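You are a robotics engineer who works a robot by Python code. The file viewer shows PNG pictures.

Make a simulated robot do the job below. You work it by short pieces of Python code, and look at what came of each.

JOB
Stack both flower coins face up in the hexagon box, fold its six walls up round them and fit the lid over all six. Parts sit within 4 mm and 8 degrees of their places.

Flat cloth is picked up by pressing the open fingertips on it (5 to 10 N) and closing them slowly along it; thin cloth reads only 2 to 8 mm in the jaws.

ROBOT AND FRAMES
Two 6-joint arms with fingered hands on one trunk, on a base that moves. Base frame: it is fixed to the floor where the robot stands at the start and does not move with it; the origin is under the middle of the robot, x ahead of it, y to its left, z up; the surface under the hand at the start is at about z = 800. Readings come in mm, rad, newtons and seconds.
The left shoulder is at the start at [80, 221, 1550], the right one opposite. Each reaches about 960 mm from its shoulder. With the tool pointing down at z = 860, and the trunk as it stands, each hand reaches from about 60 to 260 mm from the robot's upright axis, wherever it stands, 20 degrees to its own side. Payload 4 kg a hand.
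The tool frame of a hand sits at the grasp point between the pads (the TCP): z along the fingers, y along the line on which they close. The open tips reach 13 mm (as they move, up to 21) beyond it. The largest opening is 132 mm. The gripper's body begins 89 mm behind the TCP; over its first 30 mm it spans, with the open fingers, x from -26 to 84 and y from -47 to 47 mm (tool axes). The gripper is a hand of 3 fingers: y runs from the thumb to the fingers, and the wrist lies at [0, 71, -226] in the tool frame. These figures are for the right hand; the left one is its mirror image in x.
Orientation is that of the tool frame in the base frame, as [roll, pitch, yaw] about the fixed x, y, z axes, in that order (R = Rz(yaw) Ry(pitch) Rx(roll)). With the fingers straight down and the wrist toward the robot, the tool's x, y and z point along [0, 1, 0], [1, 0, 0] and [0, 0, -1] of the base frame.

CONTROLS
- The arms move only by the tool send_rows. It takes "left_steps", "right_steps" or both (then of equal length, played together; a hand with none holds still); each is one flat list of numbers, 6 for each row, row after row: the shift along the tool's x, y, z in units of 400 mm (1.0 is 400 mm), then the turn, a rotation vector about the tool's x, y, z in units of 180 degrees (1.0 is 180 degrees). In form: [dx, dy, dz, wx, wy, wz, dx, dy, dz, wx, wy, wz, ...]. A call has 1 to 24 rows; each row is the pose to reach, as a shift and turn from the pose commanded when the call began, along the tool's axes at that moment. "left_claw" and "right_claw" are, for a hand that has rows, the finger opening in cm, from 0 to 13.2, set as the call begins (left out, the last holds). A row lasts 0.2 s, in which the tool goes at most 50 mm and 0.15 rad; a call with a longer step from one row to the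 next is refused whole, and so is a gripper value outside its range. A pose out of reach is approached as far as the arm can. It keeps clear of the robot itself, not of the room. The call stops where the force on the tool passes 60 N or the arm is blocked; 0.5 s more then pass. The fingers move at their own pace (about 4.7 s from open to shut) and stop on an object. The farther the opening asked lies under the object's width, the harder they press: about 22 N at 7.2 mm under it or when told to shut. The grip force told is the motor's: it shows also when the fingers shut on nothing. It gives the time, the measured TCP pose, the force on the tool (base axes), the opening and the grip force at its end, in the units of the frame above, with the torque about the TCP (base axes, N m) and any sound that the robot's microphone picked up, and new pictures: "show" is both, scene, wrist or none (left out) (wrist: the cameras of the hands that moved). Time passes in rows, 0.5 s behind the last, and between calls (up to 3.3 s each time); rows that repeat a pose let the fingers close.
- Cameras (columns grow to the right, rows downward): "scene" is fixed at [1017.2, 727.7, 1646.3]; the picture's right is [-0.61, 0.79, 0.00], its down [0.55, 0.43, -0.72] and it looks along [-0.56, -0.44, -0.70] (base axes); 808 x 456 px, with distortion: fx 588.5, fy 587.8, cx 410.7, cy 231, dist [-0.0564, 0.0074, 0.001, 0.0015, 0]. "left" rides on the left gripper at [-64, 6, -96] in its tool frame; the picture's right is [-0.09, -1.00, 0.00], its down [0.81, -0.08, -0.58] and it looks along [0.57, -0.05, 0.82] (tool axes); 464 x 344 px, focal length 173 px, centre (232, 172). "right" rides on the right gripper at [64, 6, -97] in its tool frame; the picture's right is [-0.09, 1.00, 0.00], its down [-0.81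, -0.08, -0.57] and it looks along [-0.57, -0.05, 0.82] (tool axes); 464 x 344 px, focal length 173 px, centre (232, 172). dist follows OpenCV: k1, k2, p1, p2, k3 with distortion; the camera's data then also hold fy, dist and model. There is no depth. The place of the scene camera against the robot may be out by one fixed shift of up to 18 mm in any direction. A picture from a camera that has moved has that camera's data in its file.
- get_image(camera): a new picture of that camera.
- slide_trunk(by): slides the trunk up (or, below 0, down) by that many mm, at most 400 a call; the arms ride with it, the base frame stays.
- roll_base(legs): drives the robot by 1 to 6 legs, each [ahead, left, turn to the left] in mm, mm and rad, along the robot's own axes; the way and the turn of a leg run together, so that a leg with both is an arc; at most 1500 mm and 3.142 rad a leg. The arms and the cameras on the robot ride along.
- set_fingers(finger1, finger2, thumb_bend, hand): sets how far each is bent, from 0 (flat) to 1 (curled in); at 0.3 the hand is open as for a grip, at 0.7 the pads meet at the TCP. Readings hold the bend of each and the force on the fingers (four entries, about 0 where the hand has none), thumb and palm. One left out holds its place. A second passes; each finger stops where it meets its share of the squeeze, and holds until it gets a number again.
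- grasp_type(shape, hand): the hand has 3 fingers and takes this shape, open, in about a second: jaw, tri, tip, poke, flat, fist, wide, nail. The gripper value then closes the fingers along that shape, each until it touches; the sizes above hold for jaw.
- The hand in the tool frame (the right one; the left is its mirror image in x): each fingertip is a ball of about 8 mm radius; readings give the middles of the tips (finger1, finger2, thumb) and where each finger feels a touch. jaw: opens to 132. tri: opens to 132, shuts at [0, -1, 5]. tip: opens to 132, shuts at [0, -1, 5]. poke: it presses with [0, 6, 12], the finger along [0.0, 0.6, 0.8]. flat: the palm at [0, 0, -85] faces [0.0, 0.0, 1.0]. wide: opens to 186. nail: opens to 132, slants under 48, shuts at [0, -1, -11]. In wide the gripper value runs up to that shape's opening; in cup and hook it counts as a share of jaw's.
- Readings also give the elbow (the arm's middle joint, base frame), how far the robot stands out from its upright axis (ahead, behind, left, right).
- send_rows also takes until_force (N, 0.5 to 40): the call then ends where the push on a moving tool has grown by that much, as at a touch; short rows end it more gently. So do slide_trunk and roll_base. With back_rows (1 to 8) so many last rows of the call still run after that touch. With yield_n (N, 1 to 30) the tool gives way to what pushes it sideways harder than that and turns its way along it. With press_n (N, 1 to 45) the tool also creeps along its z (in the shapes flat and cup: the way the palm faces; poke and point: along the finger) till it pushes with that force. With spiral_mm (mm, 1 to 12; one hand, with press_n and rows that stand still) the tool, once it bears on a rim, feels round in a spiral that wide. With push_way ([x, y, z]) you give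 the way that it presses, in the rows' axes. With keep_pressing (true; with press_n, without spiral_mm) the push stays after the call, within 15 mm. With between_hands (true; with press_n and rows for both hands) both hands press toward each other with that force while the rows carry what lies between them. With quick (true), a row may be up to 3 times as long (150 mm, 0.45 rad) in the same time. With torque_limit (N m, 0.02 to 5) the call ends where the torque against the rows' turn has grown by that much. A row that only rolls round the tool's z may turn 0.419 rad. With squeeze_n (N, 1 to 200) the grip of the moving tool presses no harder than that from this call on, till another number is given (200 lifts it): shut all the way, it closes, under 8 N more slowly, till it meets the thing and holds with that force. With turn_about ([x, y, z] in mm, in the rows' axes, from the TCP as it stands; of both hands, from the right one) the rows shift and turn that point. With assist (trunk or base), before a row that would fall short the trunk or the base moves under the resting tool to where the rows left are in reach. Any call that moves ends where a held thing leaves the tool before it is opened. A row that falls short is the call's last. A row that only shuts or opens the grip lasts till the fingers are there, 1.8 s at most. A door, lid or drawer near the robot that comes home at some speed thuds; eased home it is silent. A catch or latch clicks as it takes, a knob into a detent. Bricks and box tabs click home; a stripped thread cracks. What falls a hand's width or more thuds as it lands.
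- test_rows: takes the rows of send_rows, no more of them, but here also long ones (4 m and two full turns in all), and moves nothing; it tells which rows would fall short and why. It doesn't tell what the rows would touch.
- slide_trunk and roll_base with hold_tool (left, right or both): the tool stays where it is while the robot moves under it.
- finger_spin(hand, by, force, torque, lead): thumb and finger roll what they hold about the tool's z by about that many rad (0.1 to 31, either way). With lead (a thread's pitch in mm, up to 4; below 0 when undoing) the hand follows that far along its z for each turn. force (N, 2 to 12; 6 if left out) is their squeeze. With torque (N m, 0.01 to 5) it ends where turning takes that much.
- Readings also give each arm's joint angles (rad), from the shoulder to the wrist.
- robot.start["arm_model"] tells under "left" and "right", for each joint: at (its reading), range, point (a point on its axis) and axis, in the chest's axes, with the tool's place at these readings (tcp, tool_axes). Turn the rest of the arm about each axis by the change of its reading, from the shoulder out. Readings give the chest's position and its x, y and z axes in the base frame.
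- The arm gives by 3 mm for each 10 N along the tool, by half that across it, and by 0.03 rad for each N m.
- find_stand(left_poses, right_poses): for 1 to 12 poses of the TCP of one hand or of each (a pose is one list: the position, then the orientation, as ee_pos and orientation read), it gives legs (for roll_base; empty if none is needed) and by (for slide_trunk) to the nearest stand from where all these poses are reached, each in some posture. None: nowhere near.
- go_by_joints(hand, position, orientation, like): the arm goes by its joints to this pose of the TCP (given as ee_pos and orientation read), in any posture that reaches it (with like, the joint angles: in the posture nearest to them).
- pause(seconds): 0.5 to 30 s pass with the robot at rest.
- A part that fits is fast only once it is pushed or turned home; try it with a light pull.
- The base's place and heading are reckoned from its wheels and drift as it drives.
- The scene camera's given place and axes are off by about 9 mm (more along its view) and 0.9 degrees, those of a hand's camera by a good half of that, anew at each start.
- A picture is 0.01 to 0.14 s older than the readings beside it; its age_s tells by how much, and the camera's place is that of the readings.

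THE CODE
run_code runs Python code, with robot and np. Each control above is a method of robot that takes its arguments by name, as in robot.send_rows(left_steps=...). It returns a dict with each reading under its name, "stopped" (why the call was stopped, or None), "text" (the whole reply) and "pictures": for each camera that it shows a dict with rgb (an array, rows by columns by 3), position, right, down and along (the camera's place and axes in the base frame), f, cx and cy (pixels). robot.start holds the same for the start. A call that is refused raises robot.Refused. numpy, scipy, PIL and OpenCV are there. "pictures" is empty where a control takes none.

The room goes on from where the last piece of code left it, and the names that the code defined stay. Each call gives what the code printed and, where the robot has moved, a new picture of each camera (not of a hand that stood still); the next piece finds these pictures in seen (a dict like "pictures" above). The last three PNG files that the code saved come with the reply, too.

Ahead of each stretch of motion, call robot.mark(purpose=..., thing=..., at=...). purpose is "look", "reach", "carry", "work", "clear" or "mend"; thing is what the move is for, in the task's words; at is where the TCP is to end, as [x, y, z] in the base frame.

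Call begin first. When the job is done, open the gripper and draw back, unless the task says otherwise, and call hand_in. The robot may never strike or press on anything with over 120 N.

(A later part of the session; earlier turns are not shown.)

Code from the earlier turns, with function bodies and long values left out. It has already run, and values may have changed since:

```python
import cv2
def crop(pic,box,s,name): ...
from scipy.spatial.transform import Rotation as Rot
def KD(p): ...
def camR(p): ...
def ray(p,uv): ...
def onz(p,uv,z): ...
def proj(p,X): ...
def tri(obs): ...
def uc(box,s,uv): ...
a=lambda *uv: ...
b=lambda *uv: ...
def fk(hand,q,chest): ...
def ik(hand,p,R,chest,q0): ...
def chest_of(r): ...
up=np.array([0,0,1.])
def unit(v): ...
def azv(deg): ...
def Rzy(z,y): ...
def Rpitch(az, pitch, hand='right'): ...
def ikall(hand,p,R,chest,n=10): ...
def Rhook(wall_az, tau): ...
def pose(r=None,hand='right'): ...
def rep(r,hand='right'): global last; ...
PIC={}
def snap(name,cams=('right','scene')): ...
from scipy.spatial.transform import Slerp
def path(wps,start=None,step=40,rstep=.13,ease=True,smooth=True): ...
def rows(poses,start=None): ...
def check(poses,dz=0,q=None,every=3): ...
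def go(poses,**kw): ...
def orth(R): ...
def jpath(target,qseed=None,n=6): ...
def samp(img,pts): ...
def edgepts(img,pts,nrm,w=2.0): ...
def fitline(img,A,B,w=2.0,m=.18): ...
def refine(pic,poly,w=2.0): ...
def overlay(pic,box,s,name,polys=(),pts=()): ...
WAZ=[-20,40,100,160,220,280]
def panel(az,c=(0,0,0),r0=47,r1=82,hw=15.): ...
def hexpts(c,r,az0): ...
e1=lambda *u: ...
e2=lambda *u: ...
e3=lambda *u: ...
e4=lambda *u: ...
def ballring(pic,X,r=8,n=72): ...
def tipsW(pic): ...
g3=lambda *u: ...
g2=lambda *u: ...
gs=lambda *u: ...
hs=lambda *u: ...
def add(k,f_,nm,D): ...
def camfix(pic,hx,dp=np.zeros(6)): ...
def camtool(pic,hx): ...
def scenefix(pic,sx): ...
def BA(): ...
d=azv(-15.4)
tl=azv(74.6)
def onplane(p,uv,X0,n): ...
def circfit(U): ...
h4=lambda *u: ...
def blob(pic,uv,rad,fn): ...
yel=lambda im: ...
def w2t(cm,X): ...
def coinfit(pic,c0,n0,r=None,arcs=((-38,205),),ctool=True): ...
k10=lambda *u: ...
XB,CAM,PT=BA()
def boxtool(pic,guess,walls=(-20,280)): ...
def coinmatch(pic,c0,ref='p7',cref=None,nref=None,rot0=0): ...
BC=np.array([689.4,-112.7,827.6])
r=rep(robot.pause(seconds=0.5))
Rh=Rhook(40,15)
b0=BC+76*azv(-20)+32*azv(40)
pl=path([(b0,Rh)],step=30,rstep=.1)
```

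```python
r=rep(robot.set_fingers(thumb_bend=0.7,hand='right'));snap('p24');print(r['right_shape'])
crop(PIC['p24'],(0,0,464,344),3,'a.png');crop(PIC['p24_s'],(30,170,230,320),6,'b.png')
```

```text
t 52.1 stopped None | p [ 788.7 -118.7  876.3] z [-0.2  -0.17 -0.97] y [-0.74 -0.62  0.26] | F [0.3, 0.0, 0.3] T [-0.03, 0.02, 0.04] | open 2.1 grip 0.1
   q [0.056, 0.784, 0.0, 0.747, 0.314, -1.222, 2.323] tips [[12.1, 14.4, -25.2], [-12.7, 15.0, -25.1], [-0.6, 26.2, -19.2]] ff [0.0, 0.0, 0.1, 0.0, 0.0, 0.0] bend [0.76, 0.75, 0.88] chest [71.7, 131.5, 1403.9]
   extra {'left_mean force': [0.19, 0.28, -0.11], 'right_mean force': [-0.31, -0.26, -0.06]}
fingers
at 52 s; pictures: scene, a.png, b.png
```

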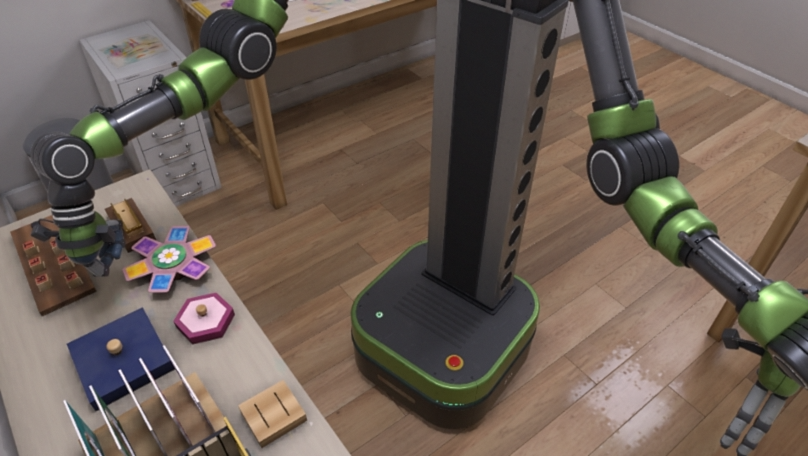

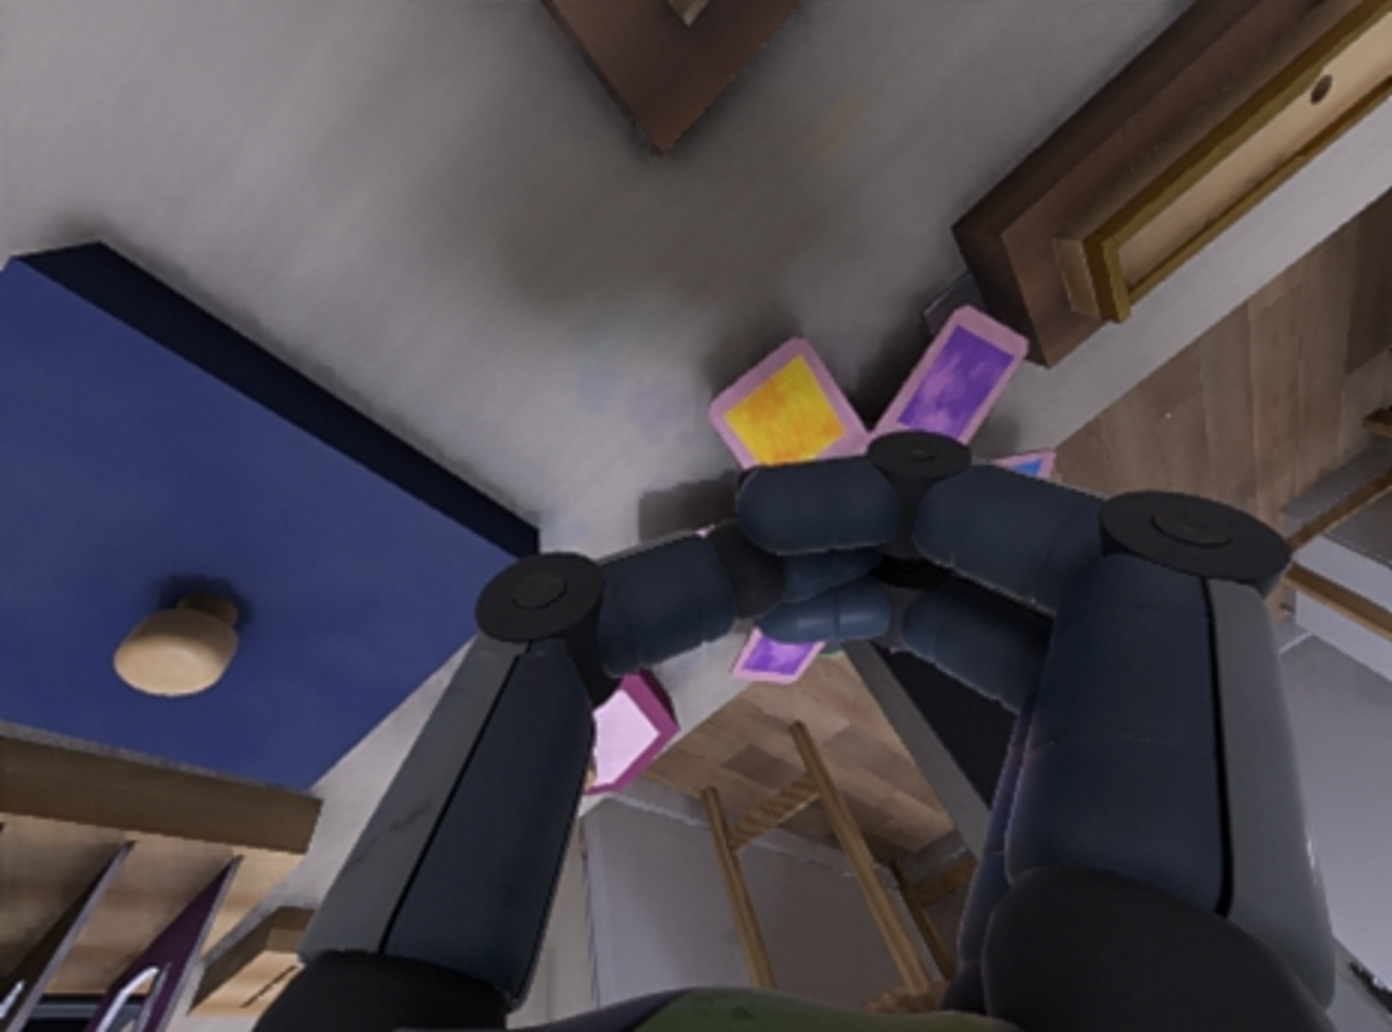

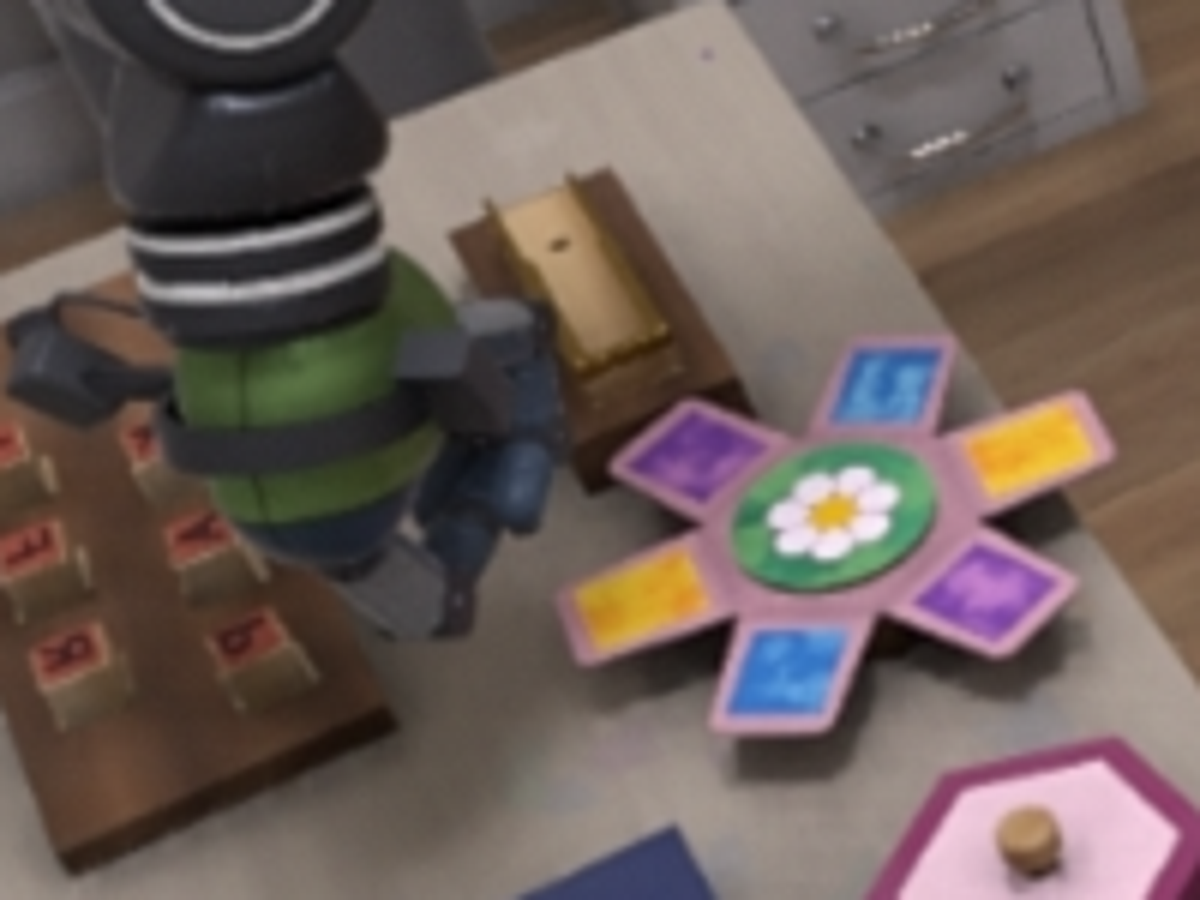

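```python
robot.mark(purpose='mend',thing='box wall',at=list(pose()[0]))
r=rep(robot.set_fingers(finger1=0.05,finger2=0.05,thumb_bend=0.68,hand='right'));snap('p25')
crop(PIC['p25'],(0,0,464,344),3,'a.png');crop(PIC['p25_s'],(30,170,230,320),6,'b.png')
```

```text
t 53.5 stopped None | p [ 788.7 -118.7  876.4] z [-0.2  -0.17 -0.97] y [-0.74 -0.62  0.26] | F [0.4, 0.3, 0.2] T [0.01, -0.02, 0.01] | open 0.0 grip 0.0
   q [0.056, 0.784, 0.0, 0.747, 0.314, -1.223, 2.323] tips [[12.6, 11.6, -16.7], [-12.2, 12.0, -15.4], [0.0, 19.2, -12.5]] ff [0.0, 0.1, 0.0, 0.0, 0.0, 0.1] bend [0.74, 0.74, 0.81] chest [71.7, 131.5, 1403.9]
   extra {'left_mean force': [-0.02, 0.03, -0.14], 'right_mean force': [-0.06, 0.0, 0.0]}
at 54 s; pictures: scene, a.png, b.png
```

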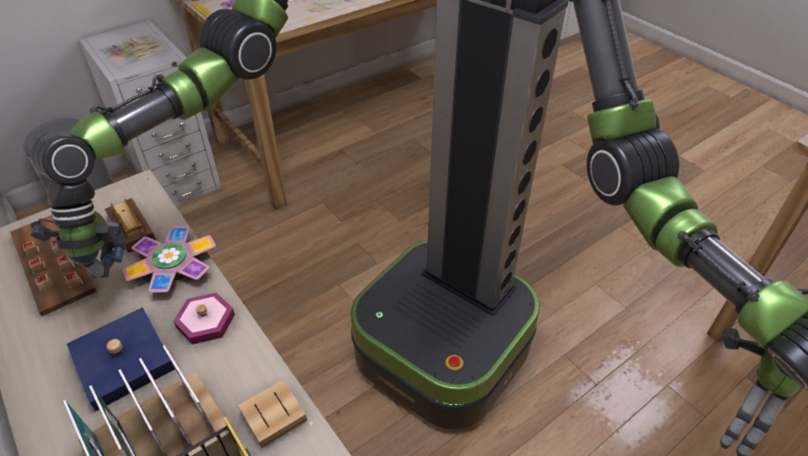

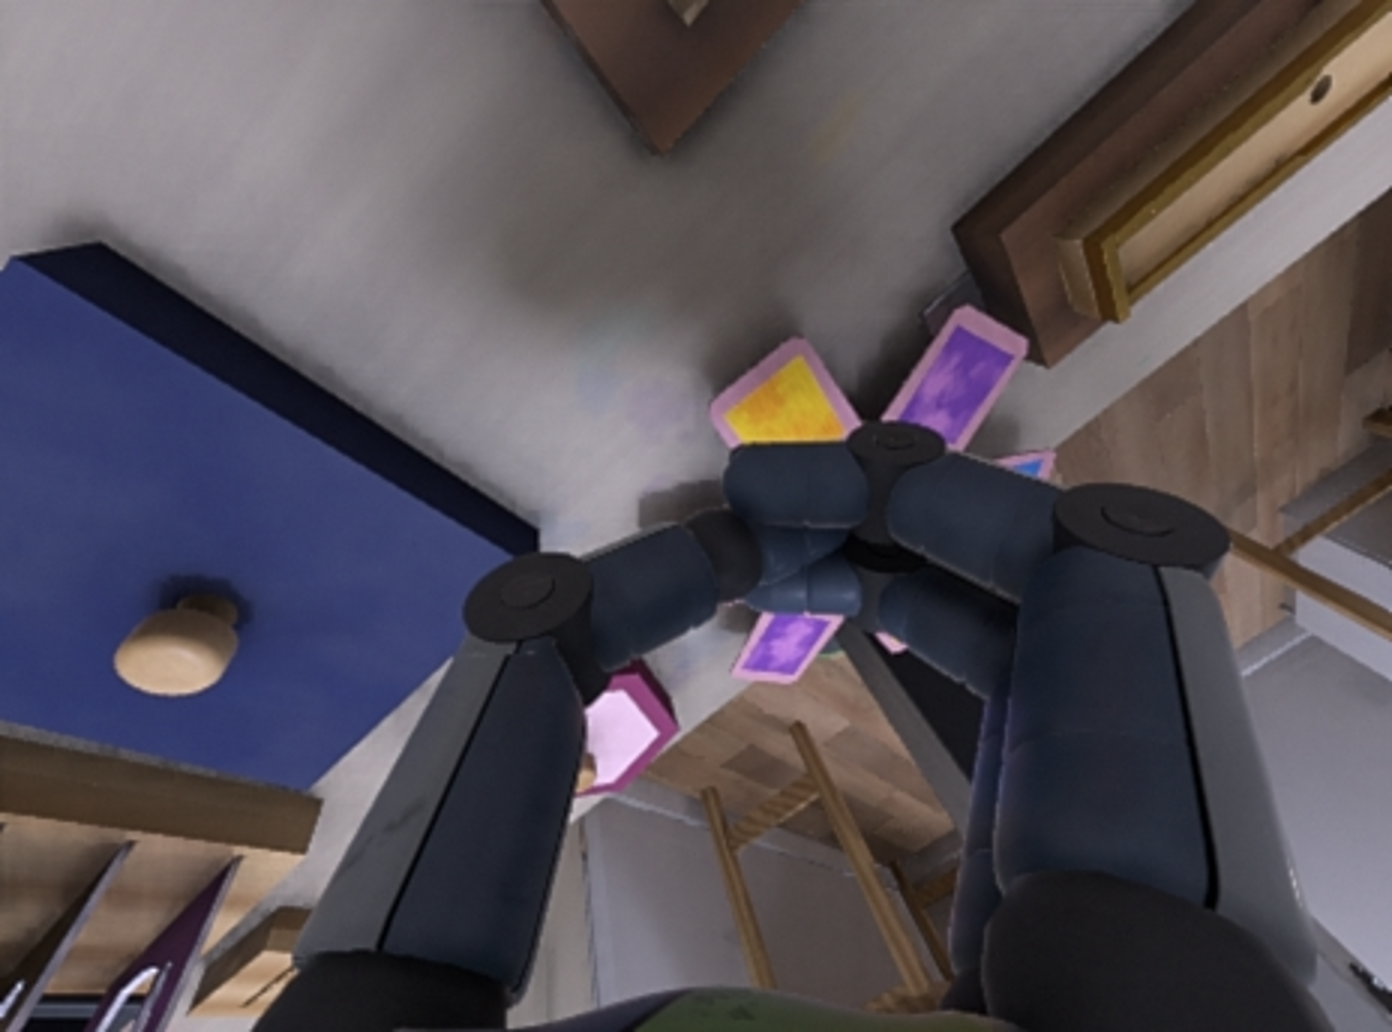

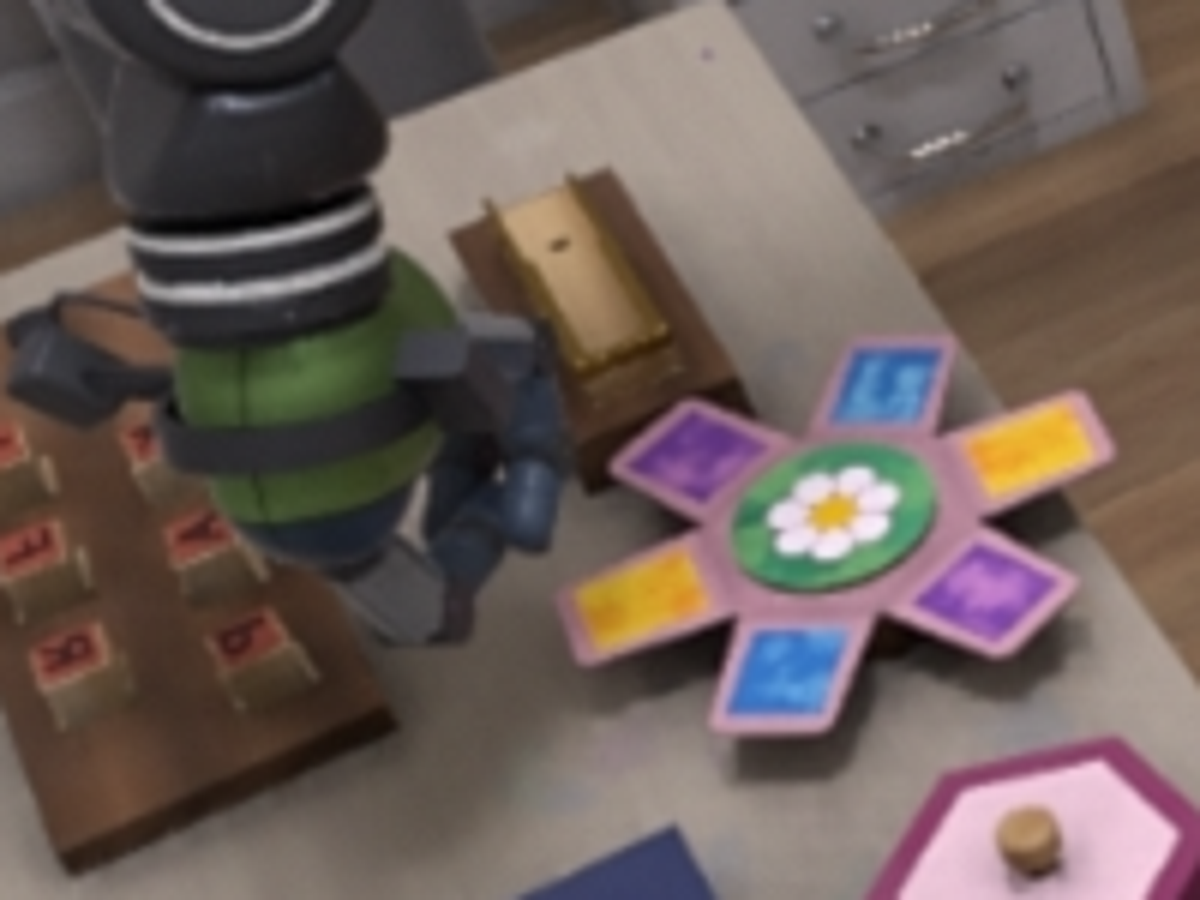

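```python
r=rep(robot.set_fingers(finger1=0.85,finger2=0.85,thumb_bend=0.3,hand='right'));snap('p26')
crop(PIC['p26'],(0,0,464,344),2,'a.png')
```

```text
t 55.0 stopped None | p [ 788.7 -118.7  876.4] z [-0.2  -0.17 -0.97] y [-0.74 -0.62  0.26] | F [-0.3, 0.4, -0.1] T [0.0, 0.02, 0.01] | open 3.5 grip 0.0
   q [0.056, 0.784, 0.0, 0.747, 0.314, -1.223, 2.323] tips [[12.3, -9.3, -10.3], [-11.8, -7.6, -9.1], [-0.5, 3.0, -1.5]] ff [0.1, 0.0, 0.0, 0.1, 0.0, 0.1] bend [0.81, 0.8, 0.77] chest [71.7, 131.5, 1403.9]
   extra {'left_mean force': [0.12, 0.23, -0.16], 'right_mean force': [-0.03, -0.28, 0.08]}
at 55 s; pictures: scene, right, a.png
```

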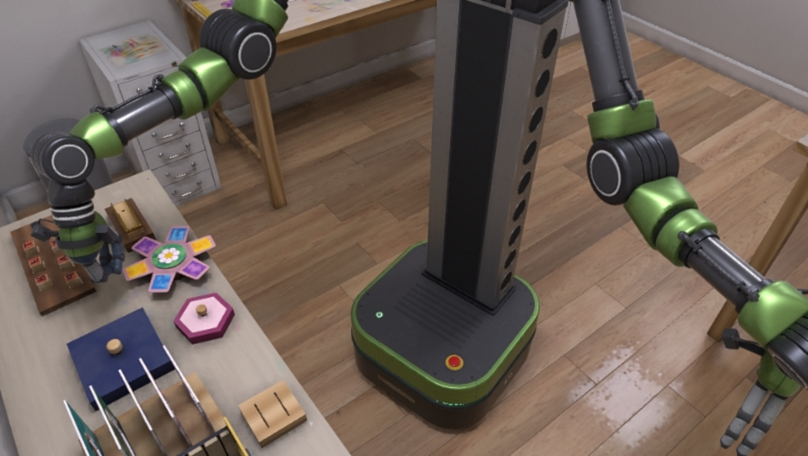

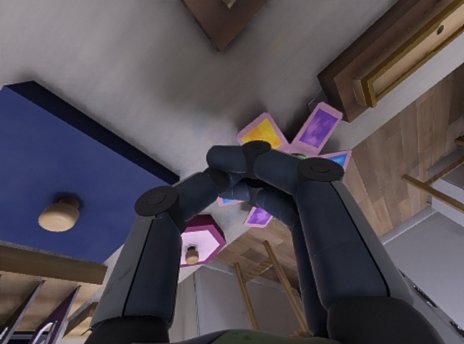

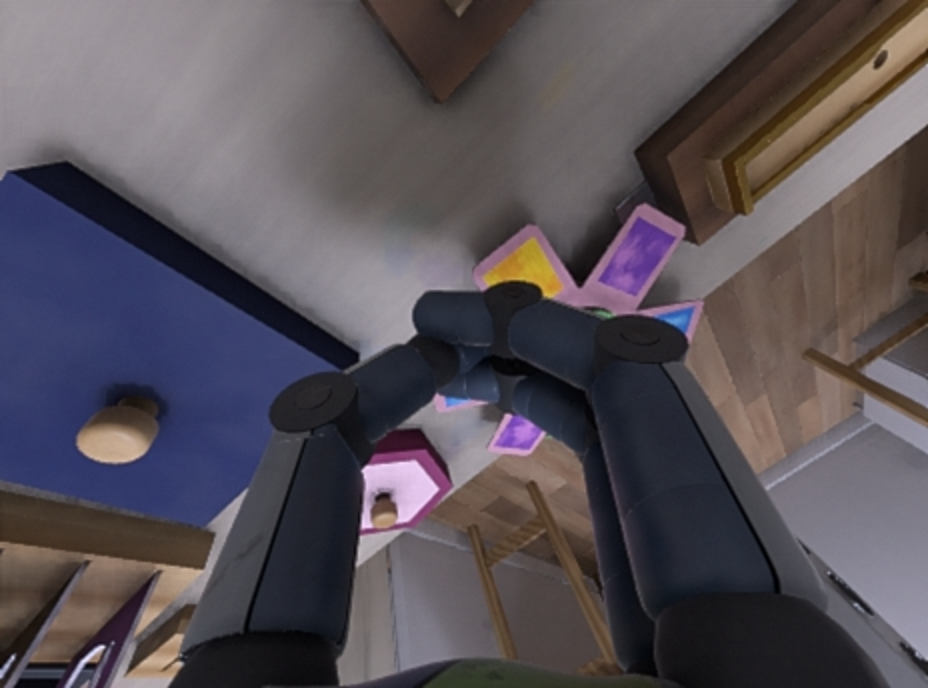

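```python
r=rep(robot.grasp_type(shape='jaw',hand='right'));snap('p27')
crop(PIC['p27'],(0,0,464,344),2,'a.png')
```

```text
t 55.9 stopped None | p [ 788.6 -118.7  876.3] z [-0.2  -0.17 -0.97] y [-0.74 -0.62  0.26] | F [-0.4, -1.4, 0.2] T [0.03, 0.0, 0.01] | open 129.6 grip 0.0
   q [0.056, 0.784, 0.0, 0.747, 0.314, -1.223, 2.323] tips [[11.2, 55.1, 9.6], [-12.2, 58.9, 10.3], [0.0, -57.9, 10.5]] ff [0.0, 0.0, 0.1, 0.0, 0.0, 0.0] bend [0.41, 0.39, 0.14] chest [71.7, 131.5, 1403.9]
at 56 s; pictures: scene, right, a.png
```

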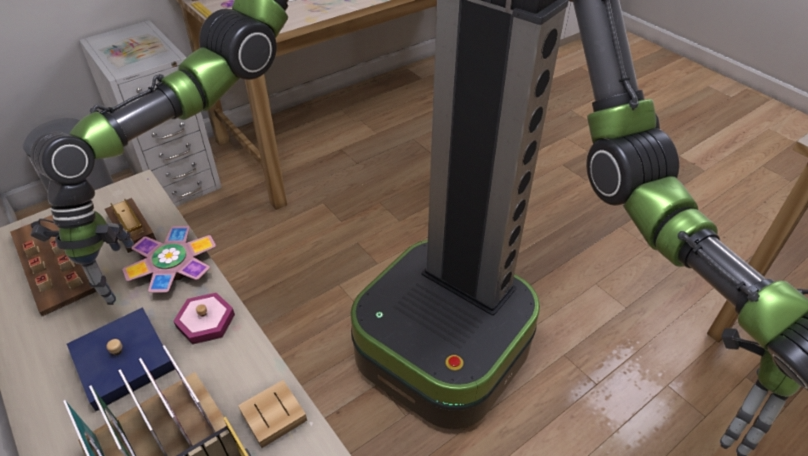

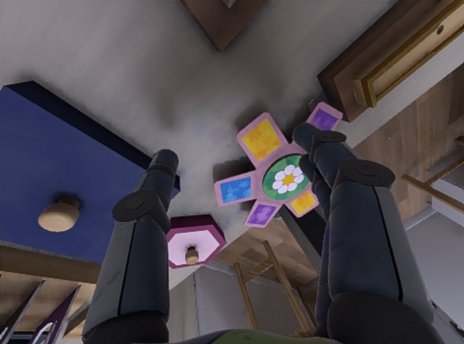

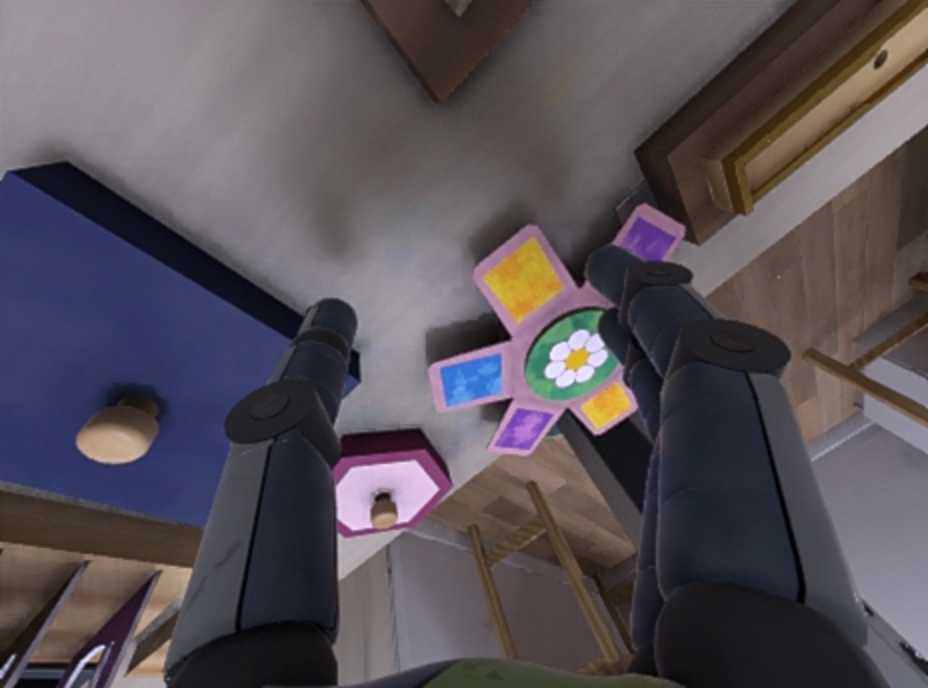

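```python
robot.mark(purpose='reach',thing='box wall',at=list(pose()[0]))
r=rep(robot.set_fingers(finger1=0.0,finger2=0.0,thumb_bend=0.7,hand='right'));snap('p28')
crop(PIC['p28'],(0,0,464,344),3,'a.png');crop(PIC['p28_s'],(30,170,230,320),6,'b.png')
```

```text
t 57.3 stopped None | p [ 788.7 -118.7  876.4] z [-0.2  -0.17 -0.97] y [-0.74 -0.62  0.26] | F [-0.1, -0.2, 0.7] T [0.04, 0.03, -0.02] | open 123.4 grip 0.0
   q [0.056, 0.784, 0.0, 0.747, 0.314, -1.223, 2.323] tips [[11.4, 102.3, -13.1], [-12.4, 102.6, -13.3], [0.0, -31.8, 14.3]] ff [0.1, 0.1, 0.0, 0.0, 0.1, 0.1] bend [0.01, 0.01, 0.31] chest [71.7, 131.5, 1403.9]
   extra {'left_mean force': [0.1, 0.1, 0.12], 'right_mean force': [-0.2, -0.02, 0.11]}
at 57 s; pictures: scene, right, a.png, b.png
```

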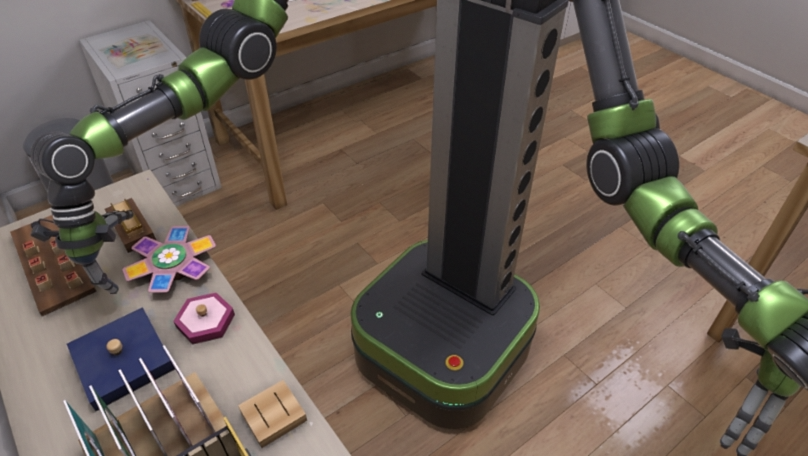

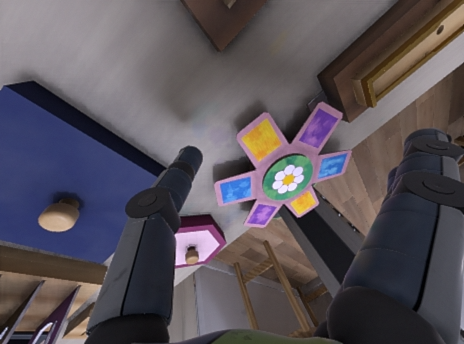

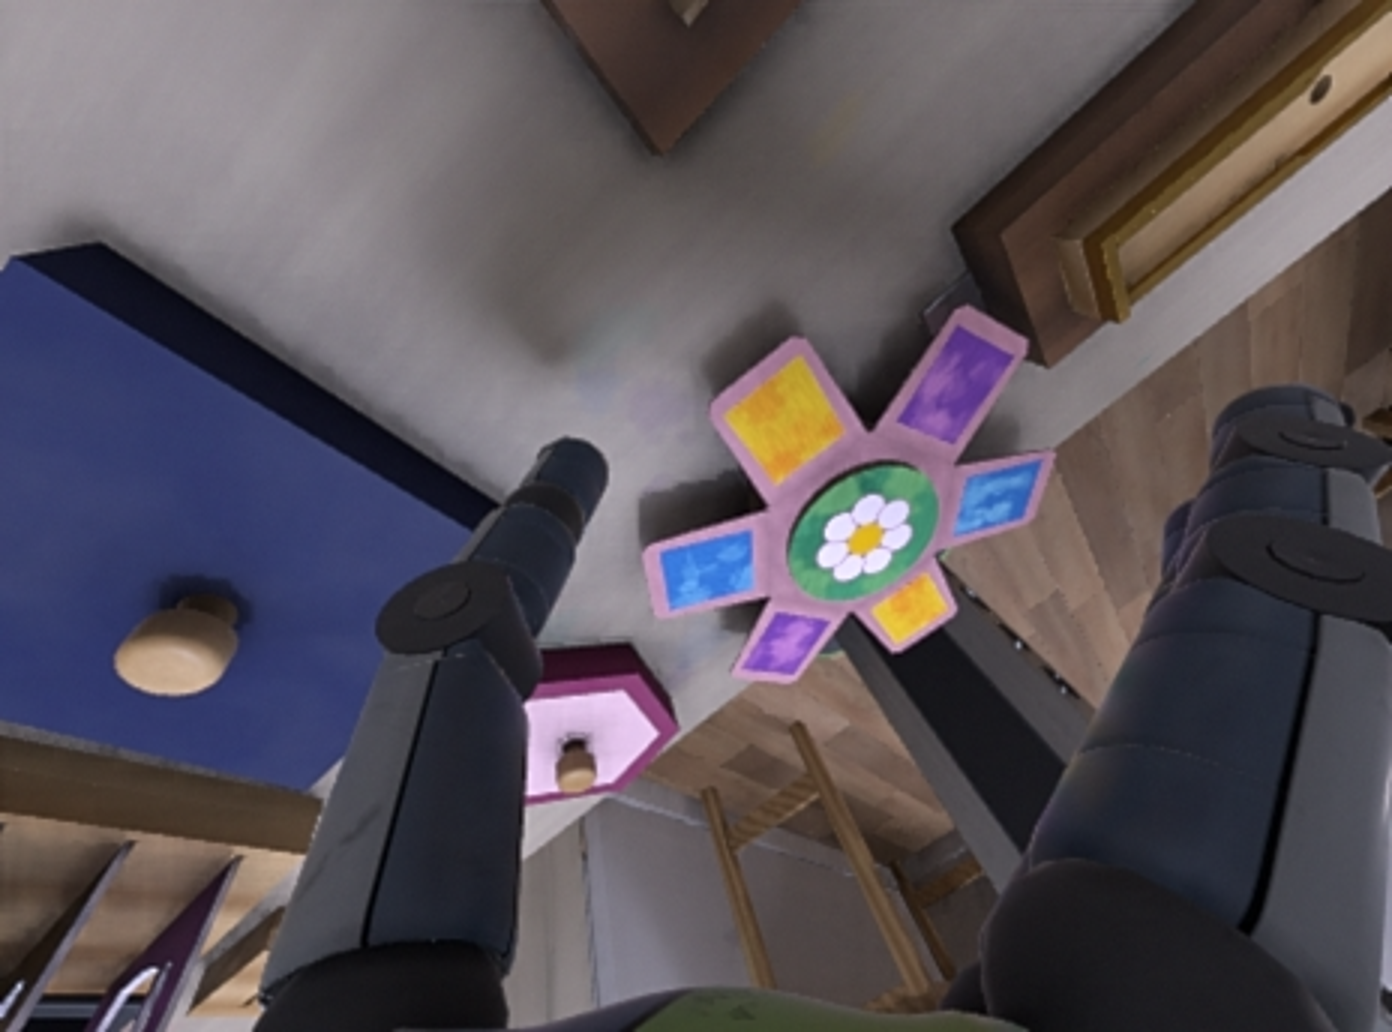

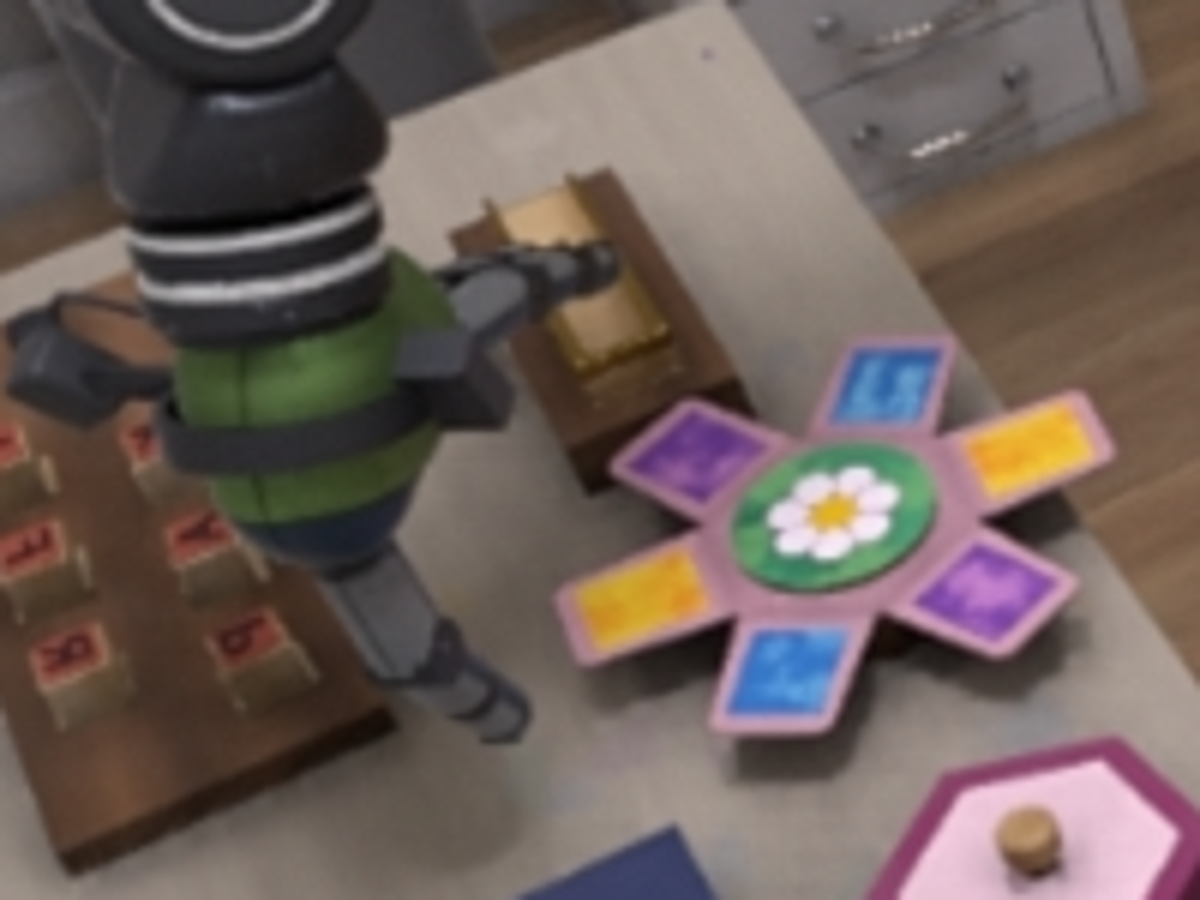

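```python
r=rep(robot.set_fingers(thumb_bend=0.7,hand='right'));snap('p29')
crop(PIC['p29'],(0,0,464,344),3,'a.png')
```

```text
t 58.4 stopped None | p [ 788.7 -118.7  876.4] z [-0.2  -0.17 -0.97] y [-0.74 -0.62  0.26] | F [-0.1, 0.1, 0.6] T [-0.02, -0.01, -0.01] | open 99.5 grip 0.0
   q [0.056, 0.784, 0.0, 0.747, 0.314, -1.223, 2.323] tips [[11.4, 102.3, -13.1], [-12.4, 102.6, -13.3], [0.7, -9.9, 4.6]] ff [0.0, 0.0, 0.0, 0.1, 0.0, 0.0] bend [0.0, 0.01, 0.7] chest [71.7, 131.5, 1403.9]
   extra {'left_mean force': [-0.01, -0.19, 0.02], 'right_mean force': [0.03, 0.12, -0.1]}
at 58 s; pictures: scene, right, a.png
```

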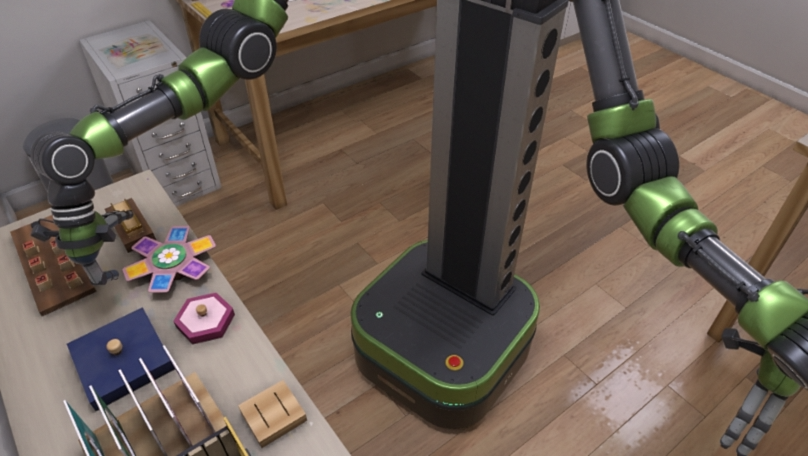

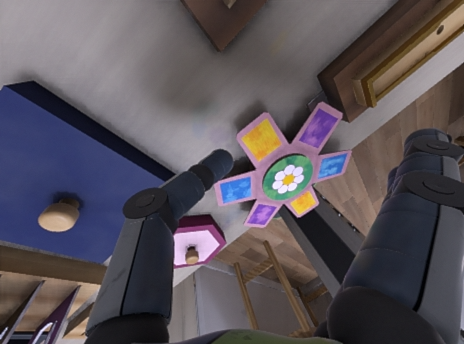

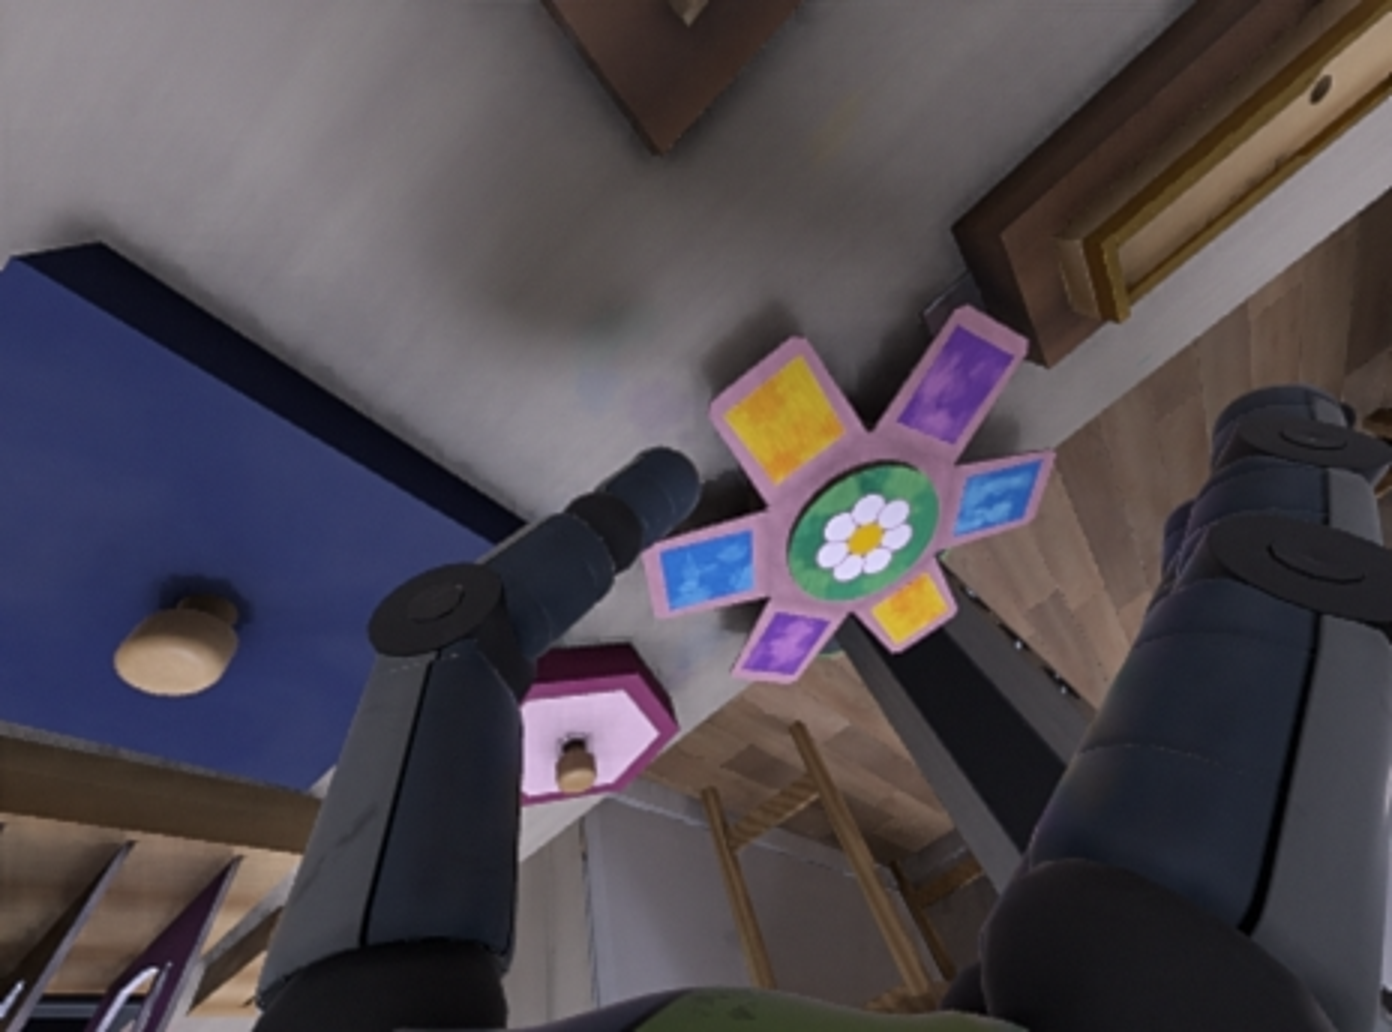

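```python
ct=camtool(PIC['p29'],XB[:6]);ex=np.array([1.,0,0])
J2=onplane(ct,e2(605,527),ex*0,ex);J1=onplane(ct,e2(436,606),ex*12,ex);TB=np.array([0,-9.5,4.3]);print(J2,J1,np.degrees(np.arctan2(TB[1]-J2[1],TB[2]-J2[2])))
J1[0]=0;J0=np.array([0,-35,-85.])
def seg(A,B,ra,rb,n=10): return [(np.array(A)+(np.array(B)-A)*t,ra+(rb-ra)*t) for t in np.linspace(0,1,n)]
TH=seg(TB,J2,8,8.7,14)+seg(J2,J1,9.2,12.5)+seg(J1,J0,12.5,13)
FI=sum([seg(np.array([x,102.4,-13.2]),np.array([x,38,-85]),9,13) for x in (12,-12)],[])
THP,THR=np.array([s[0] for s in TH]),np.array([s[1] for s in TH]);FIP,FIR=np.array([s[0] for s in FI]),np.array([s[1] for s in FI])
RH,ZH,WL=38.7,826.9,47.3   # hinge radius, hinge height, wall length
BYAW=-.1
def walldist(X,w,ang):
    n=azv(w+BYAW);t=azv(w+BYAW+90);a_=np.radians(ang);u=n*np.cos(a_)+up*np.sin(a_);m=n*np.sin(a_)-up*np.cos(a_)
    D=X-(np.r_[BC[:2],ZH]+n*RH);s=D@u;l=D@t;h=D@m;sc=np.clip(s,0,WL);hw=21.5-3.3*sc/WL
    return np.sqrt((s-sc)**2+np.maximum(abs(l)-hw,0)**2+h*h)-.7
def polydist(X,poly,ztop):
    P2=np.array(poly,np.float32)[:,:2].copy();dh=np.array([max(0,-cv2.pointPolygonTest(P2,(float(x),float(y)),True)) for x,y,_ in X]);return np.hypot(dh,np.maximum(X[:,2]-ztop,0))
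cm=camfix(PIC['p29'],XB[:6]);brd=onz(cm,e2(660,150),801);print('board corner',brd)
OBST={'block':([(667.5,-200.6),(723.8,-215.8),(690,-342),(634,-327)],825),'blocktop':([(673,-215),(708,-225),(679,-337),(644,-327)],842),'blue':([(794,-49),(921,-84),(958,47),(830,82)],827),'lid':(hexpts([734.2,43,0],51.2,-35.1),821),'knob':(hexpts([734.2,43,0],10,0),846),
'board':([brd,brd+d*110,brd+d*110-tl*250,brd-tl*250],845)}
def bpose(ball,R): return (np.array(ball,float)-R@TB,R)
def sim(poses,ang,w,start=None,verbose=False):
    ang=dict(ang);W=[start or pose()]+poses;mn={};tr=[]
    for (p0,R0_),(p1,R1) in zip(W,W[1:]):
        sl=Slerp([0,1],Rot.from_matrix([R0_,R1]))
        for t in np.linspace(0,1,7)[1:]:
            p=p0+(p1-p0)*t;R=sl(t).as_matrix();X=np.vstack([THP,FIP])@R.T+p;rr=np.r_[THR,FIR]
            while w is not None and (walldist(X,w,ang[w])-rr).min()<0 and ang[w]<130: ang[w]+=.5
            D={'table':X[:,2]-801.3-rr};D.update({k:polydist(X,*v)-rr for k,v in OBST.items()});D.update({z:walldist(X,z,ang[z])-rr for z in ang if z!=w})
            for k,v in D.items(): mn[k]=min(mn.get(k,99),round(float(v.min()),1))
        if w is not None: tr.append((ang[w],round(float((walldist(X,w,ang[w])-rr).min()),1)))
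    print('wall',tr);print('clear',{k:v for k,v in mn.items() if v<15});return ang
def ballat(w,ang,s=40,lat=0,gap=0):
    n=azv(w+BYAW);a_=np.radians(ang);u=n*np.cos(a_)+up*np.sin(a_);m=n*np.sin(a_)-up*np.cos(a_)
    return np.r_[BC[:2],ZH]+n*RH+u*s+m*(8.7+gap)+azv(w+BYAW+90)*lat
ANG={z:0 for z in WAZ}
Rh=Rhook(40,17);B0=ballat(-20,0,41,8,4)
pl=path([bpose(B0+azv(40)*28+up*14,Rh),bpose(B0+azv(40)*16+up*.5,Rh),bpose(B0,Rh)],step=14)
arc=[bpose(ballat(-20,a_,41,8*(1-a_/110)),Rh) for a_ in np.arange(3,76,9)]
check(pl+arc,every=4);sim(pl+arc,ANG,-20);print(len(pl+arc))
```

```text
[  0.   -21.79 -10.62] [ 12.   -39.72 -44.18] 39.480308929487585
board corner [ 817.94 -176.62  801.  ]
0 [ 788.52 -118.72  869.26] [ 0.05  0.82  0.    0.66  0.31 -1.17  2.31] 0.0
4 [ 775.08 -125.72  822.34] [ 0.05  0.86  0.    0.43  0.32 -1.02  2.26] 0.0
8 [ 761.56 -138.74  833.8 ] [ 0.08  0.74  0.    0.69  0.3  -1.16  2.28] 0.0
12 [ 753.13 -138.45  858.44] [ 0.08  0.68  0.    0.88  0.29 -1.28  2.32] 0.0
15 [ 738.48 -135.18  871.14] [ 0.07  0.62  0.    1.02  0.28 -1.36  2.35] 0.0
wall [(0, 33.0), (0, 21.5), (0, 12.2), (0, 6.6), (0, 4.4), (2.0, 0.0), (10.0, 0.2), (16.5, 0.2), (22.5, 0.2), (29.0, 0.2), (35.0, 0.0), (42.0, 0.2), (49.5, 0.3), (57.0, 0.0), (66.5, 0.4), (75.0, 0.0)]
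clear {'table': 4.9}
16
at 58 s; pictures: none, as the robot has not moved
```

```python
def walloutline(w,ang):
    n=azv(w+BYAW);t=azv(w+BYAW+90);a_=np.radians(ang);u=n*np.cos(a_)+up*np.sin(a_)
    return np.array([np.r_[BC[:2],ZH]+n*RH+u*s+t*l for s,l in [(0,-21.5),(WL-3,-18.3),(WL,-15.3),(WL,15.3),(WL-3,18.3),(0,21.5)]])
def view(k,ang,box=(90,30,420,290),s=4):
    cm=camfix(PIC[k],XB[:6]);overlay(PIC[k],box,s,'a.png',[proj(cm,walloutline(z,ang[z])) for z in ang])
    overlay(PIC[k+'_s'],(100,190,240,310),7,'b.png',[proj(CAM['s'],walloutline(z,ang[z])) for z in ang])
pz=pl+arc[:8]
t=robot.test_rows(right_steps=rows(pz))['text'];print(t)
if 'fall short' not in t:
    robot.mark(purpose='work',thing='box wall',at=list(arc[-1][0]))
    go(pz);snap('w1');A=sim(pz[:-1]+[pose()],ANG,-20,start=pl[0]);print(pz[-1][0]);view('w1',A)
```

```text
every row is in reach
right fingertips at the last pose, as now bent (base frame): [[676.0, -205.0, 909.0], [661.0, -187.0, 909.0], [748.0, -130.0, 860.0]]
t 61.9 stopped None | p [ 741.2 -135.7  866.5] z [-0.22 -0.19 -0.96] y [-0.73 -0.62  0.29] | F [-0.1, 0.1, 0.0] T [-0.02, -0.01, 0.01] | open 99.6 grip 0.0
   q [0.079, 0.611, 0.0, 1.028, 0.29, -1.347, 2.339] tips [[11.4, 102.3, -13.1], [-12.4, 102.6, -13.3], [-0.2, -8.8, 4.0]] ff [0.0, 0.0, 0.0, 0.1, 0.0, 0.0] bend [0.0, 0.01, 0.69] chest [71.2, 131.5, 1403.9]
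   extra {"right joints allow a turn about the tool's z of": [0.524, -0.873]}
wall [(0, 33.0), (0, 21.5), (0, 12.2), (0, 6.6), (0, 4.4), (2.0, 0.0), (10.0, 0.2), (16.5, 0.2), (22.5, 0.2), (29.0, 0.2), (35.0, 0.0), (42.0, 0.2), (49.5, 0.3), (57.0, 0.0), (69.5, 0.2)]
clear {'table': 4.9}
[ 743.97 -136.49  867.71]
at 62 s; pictures: scene, right, a.png, b.png
```

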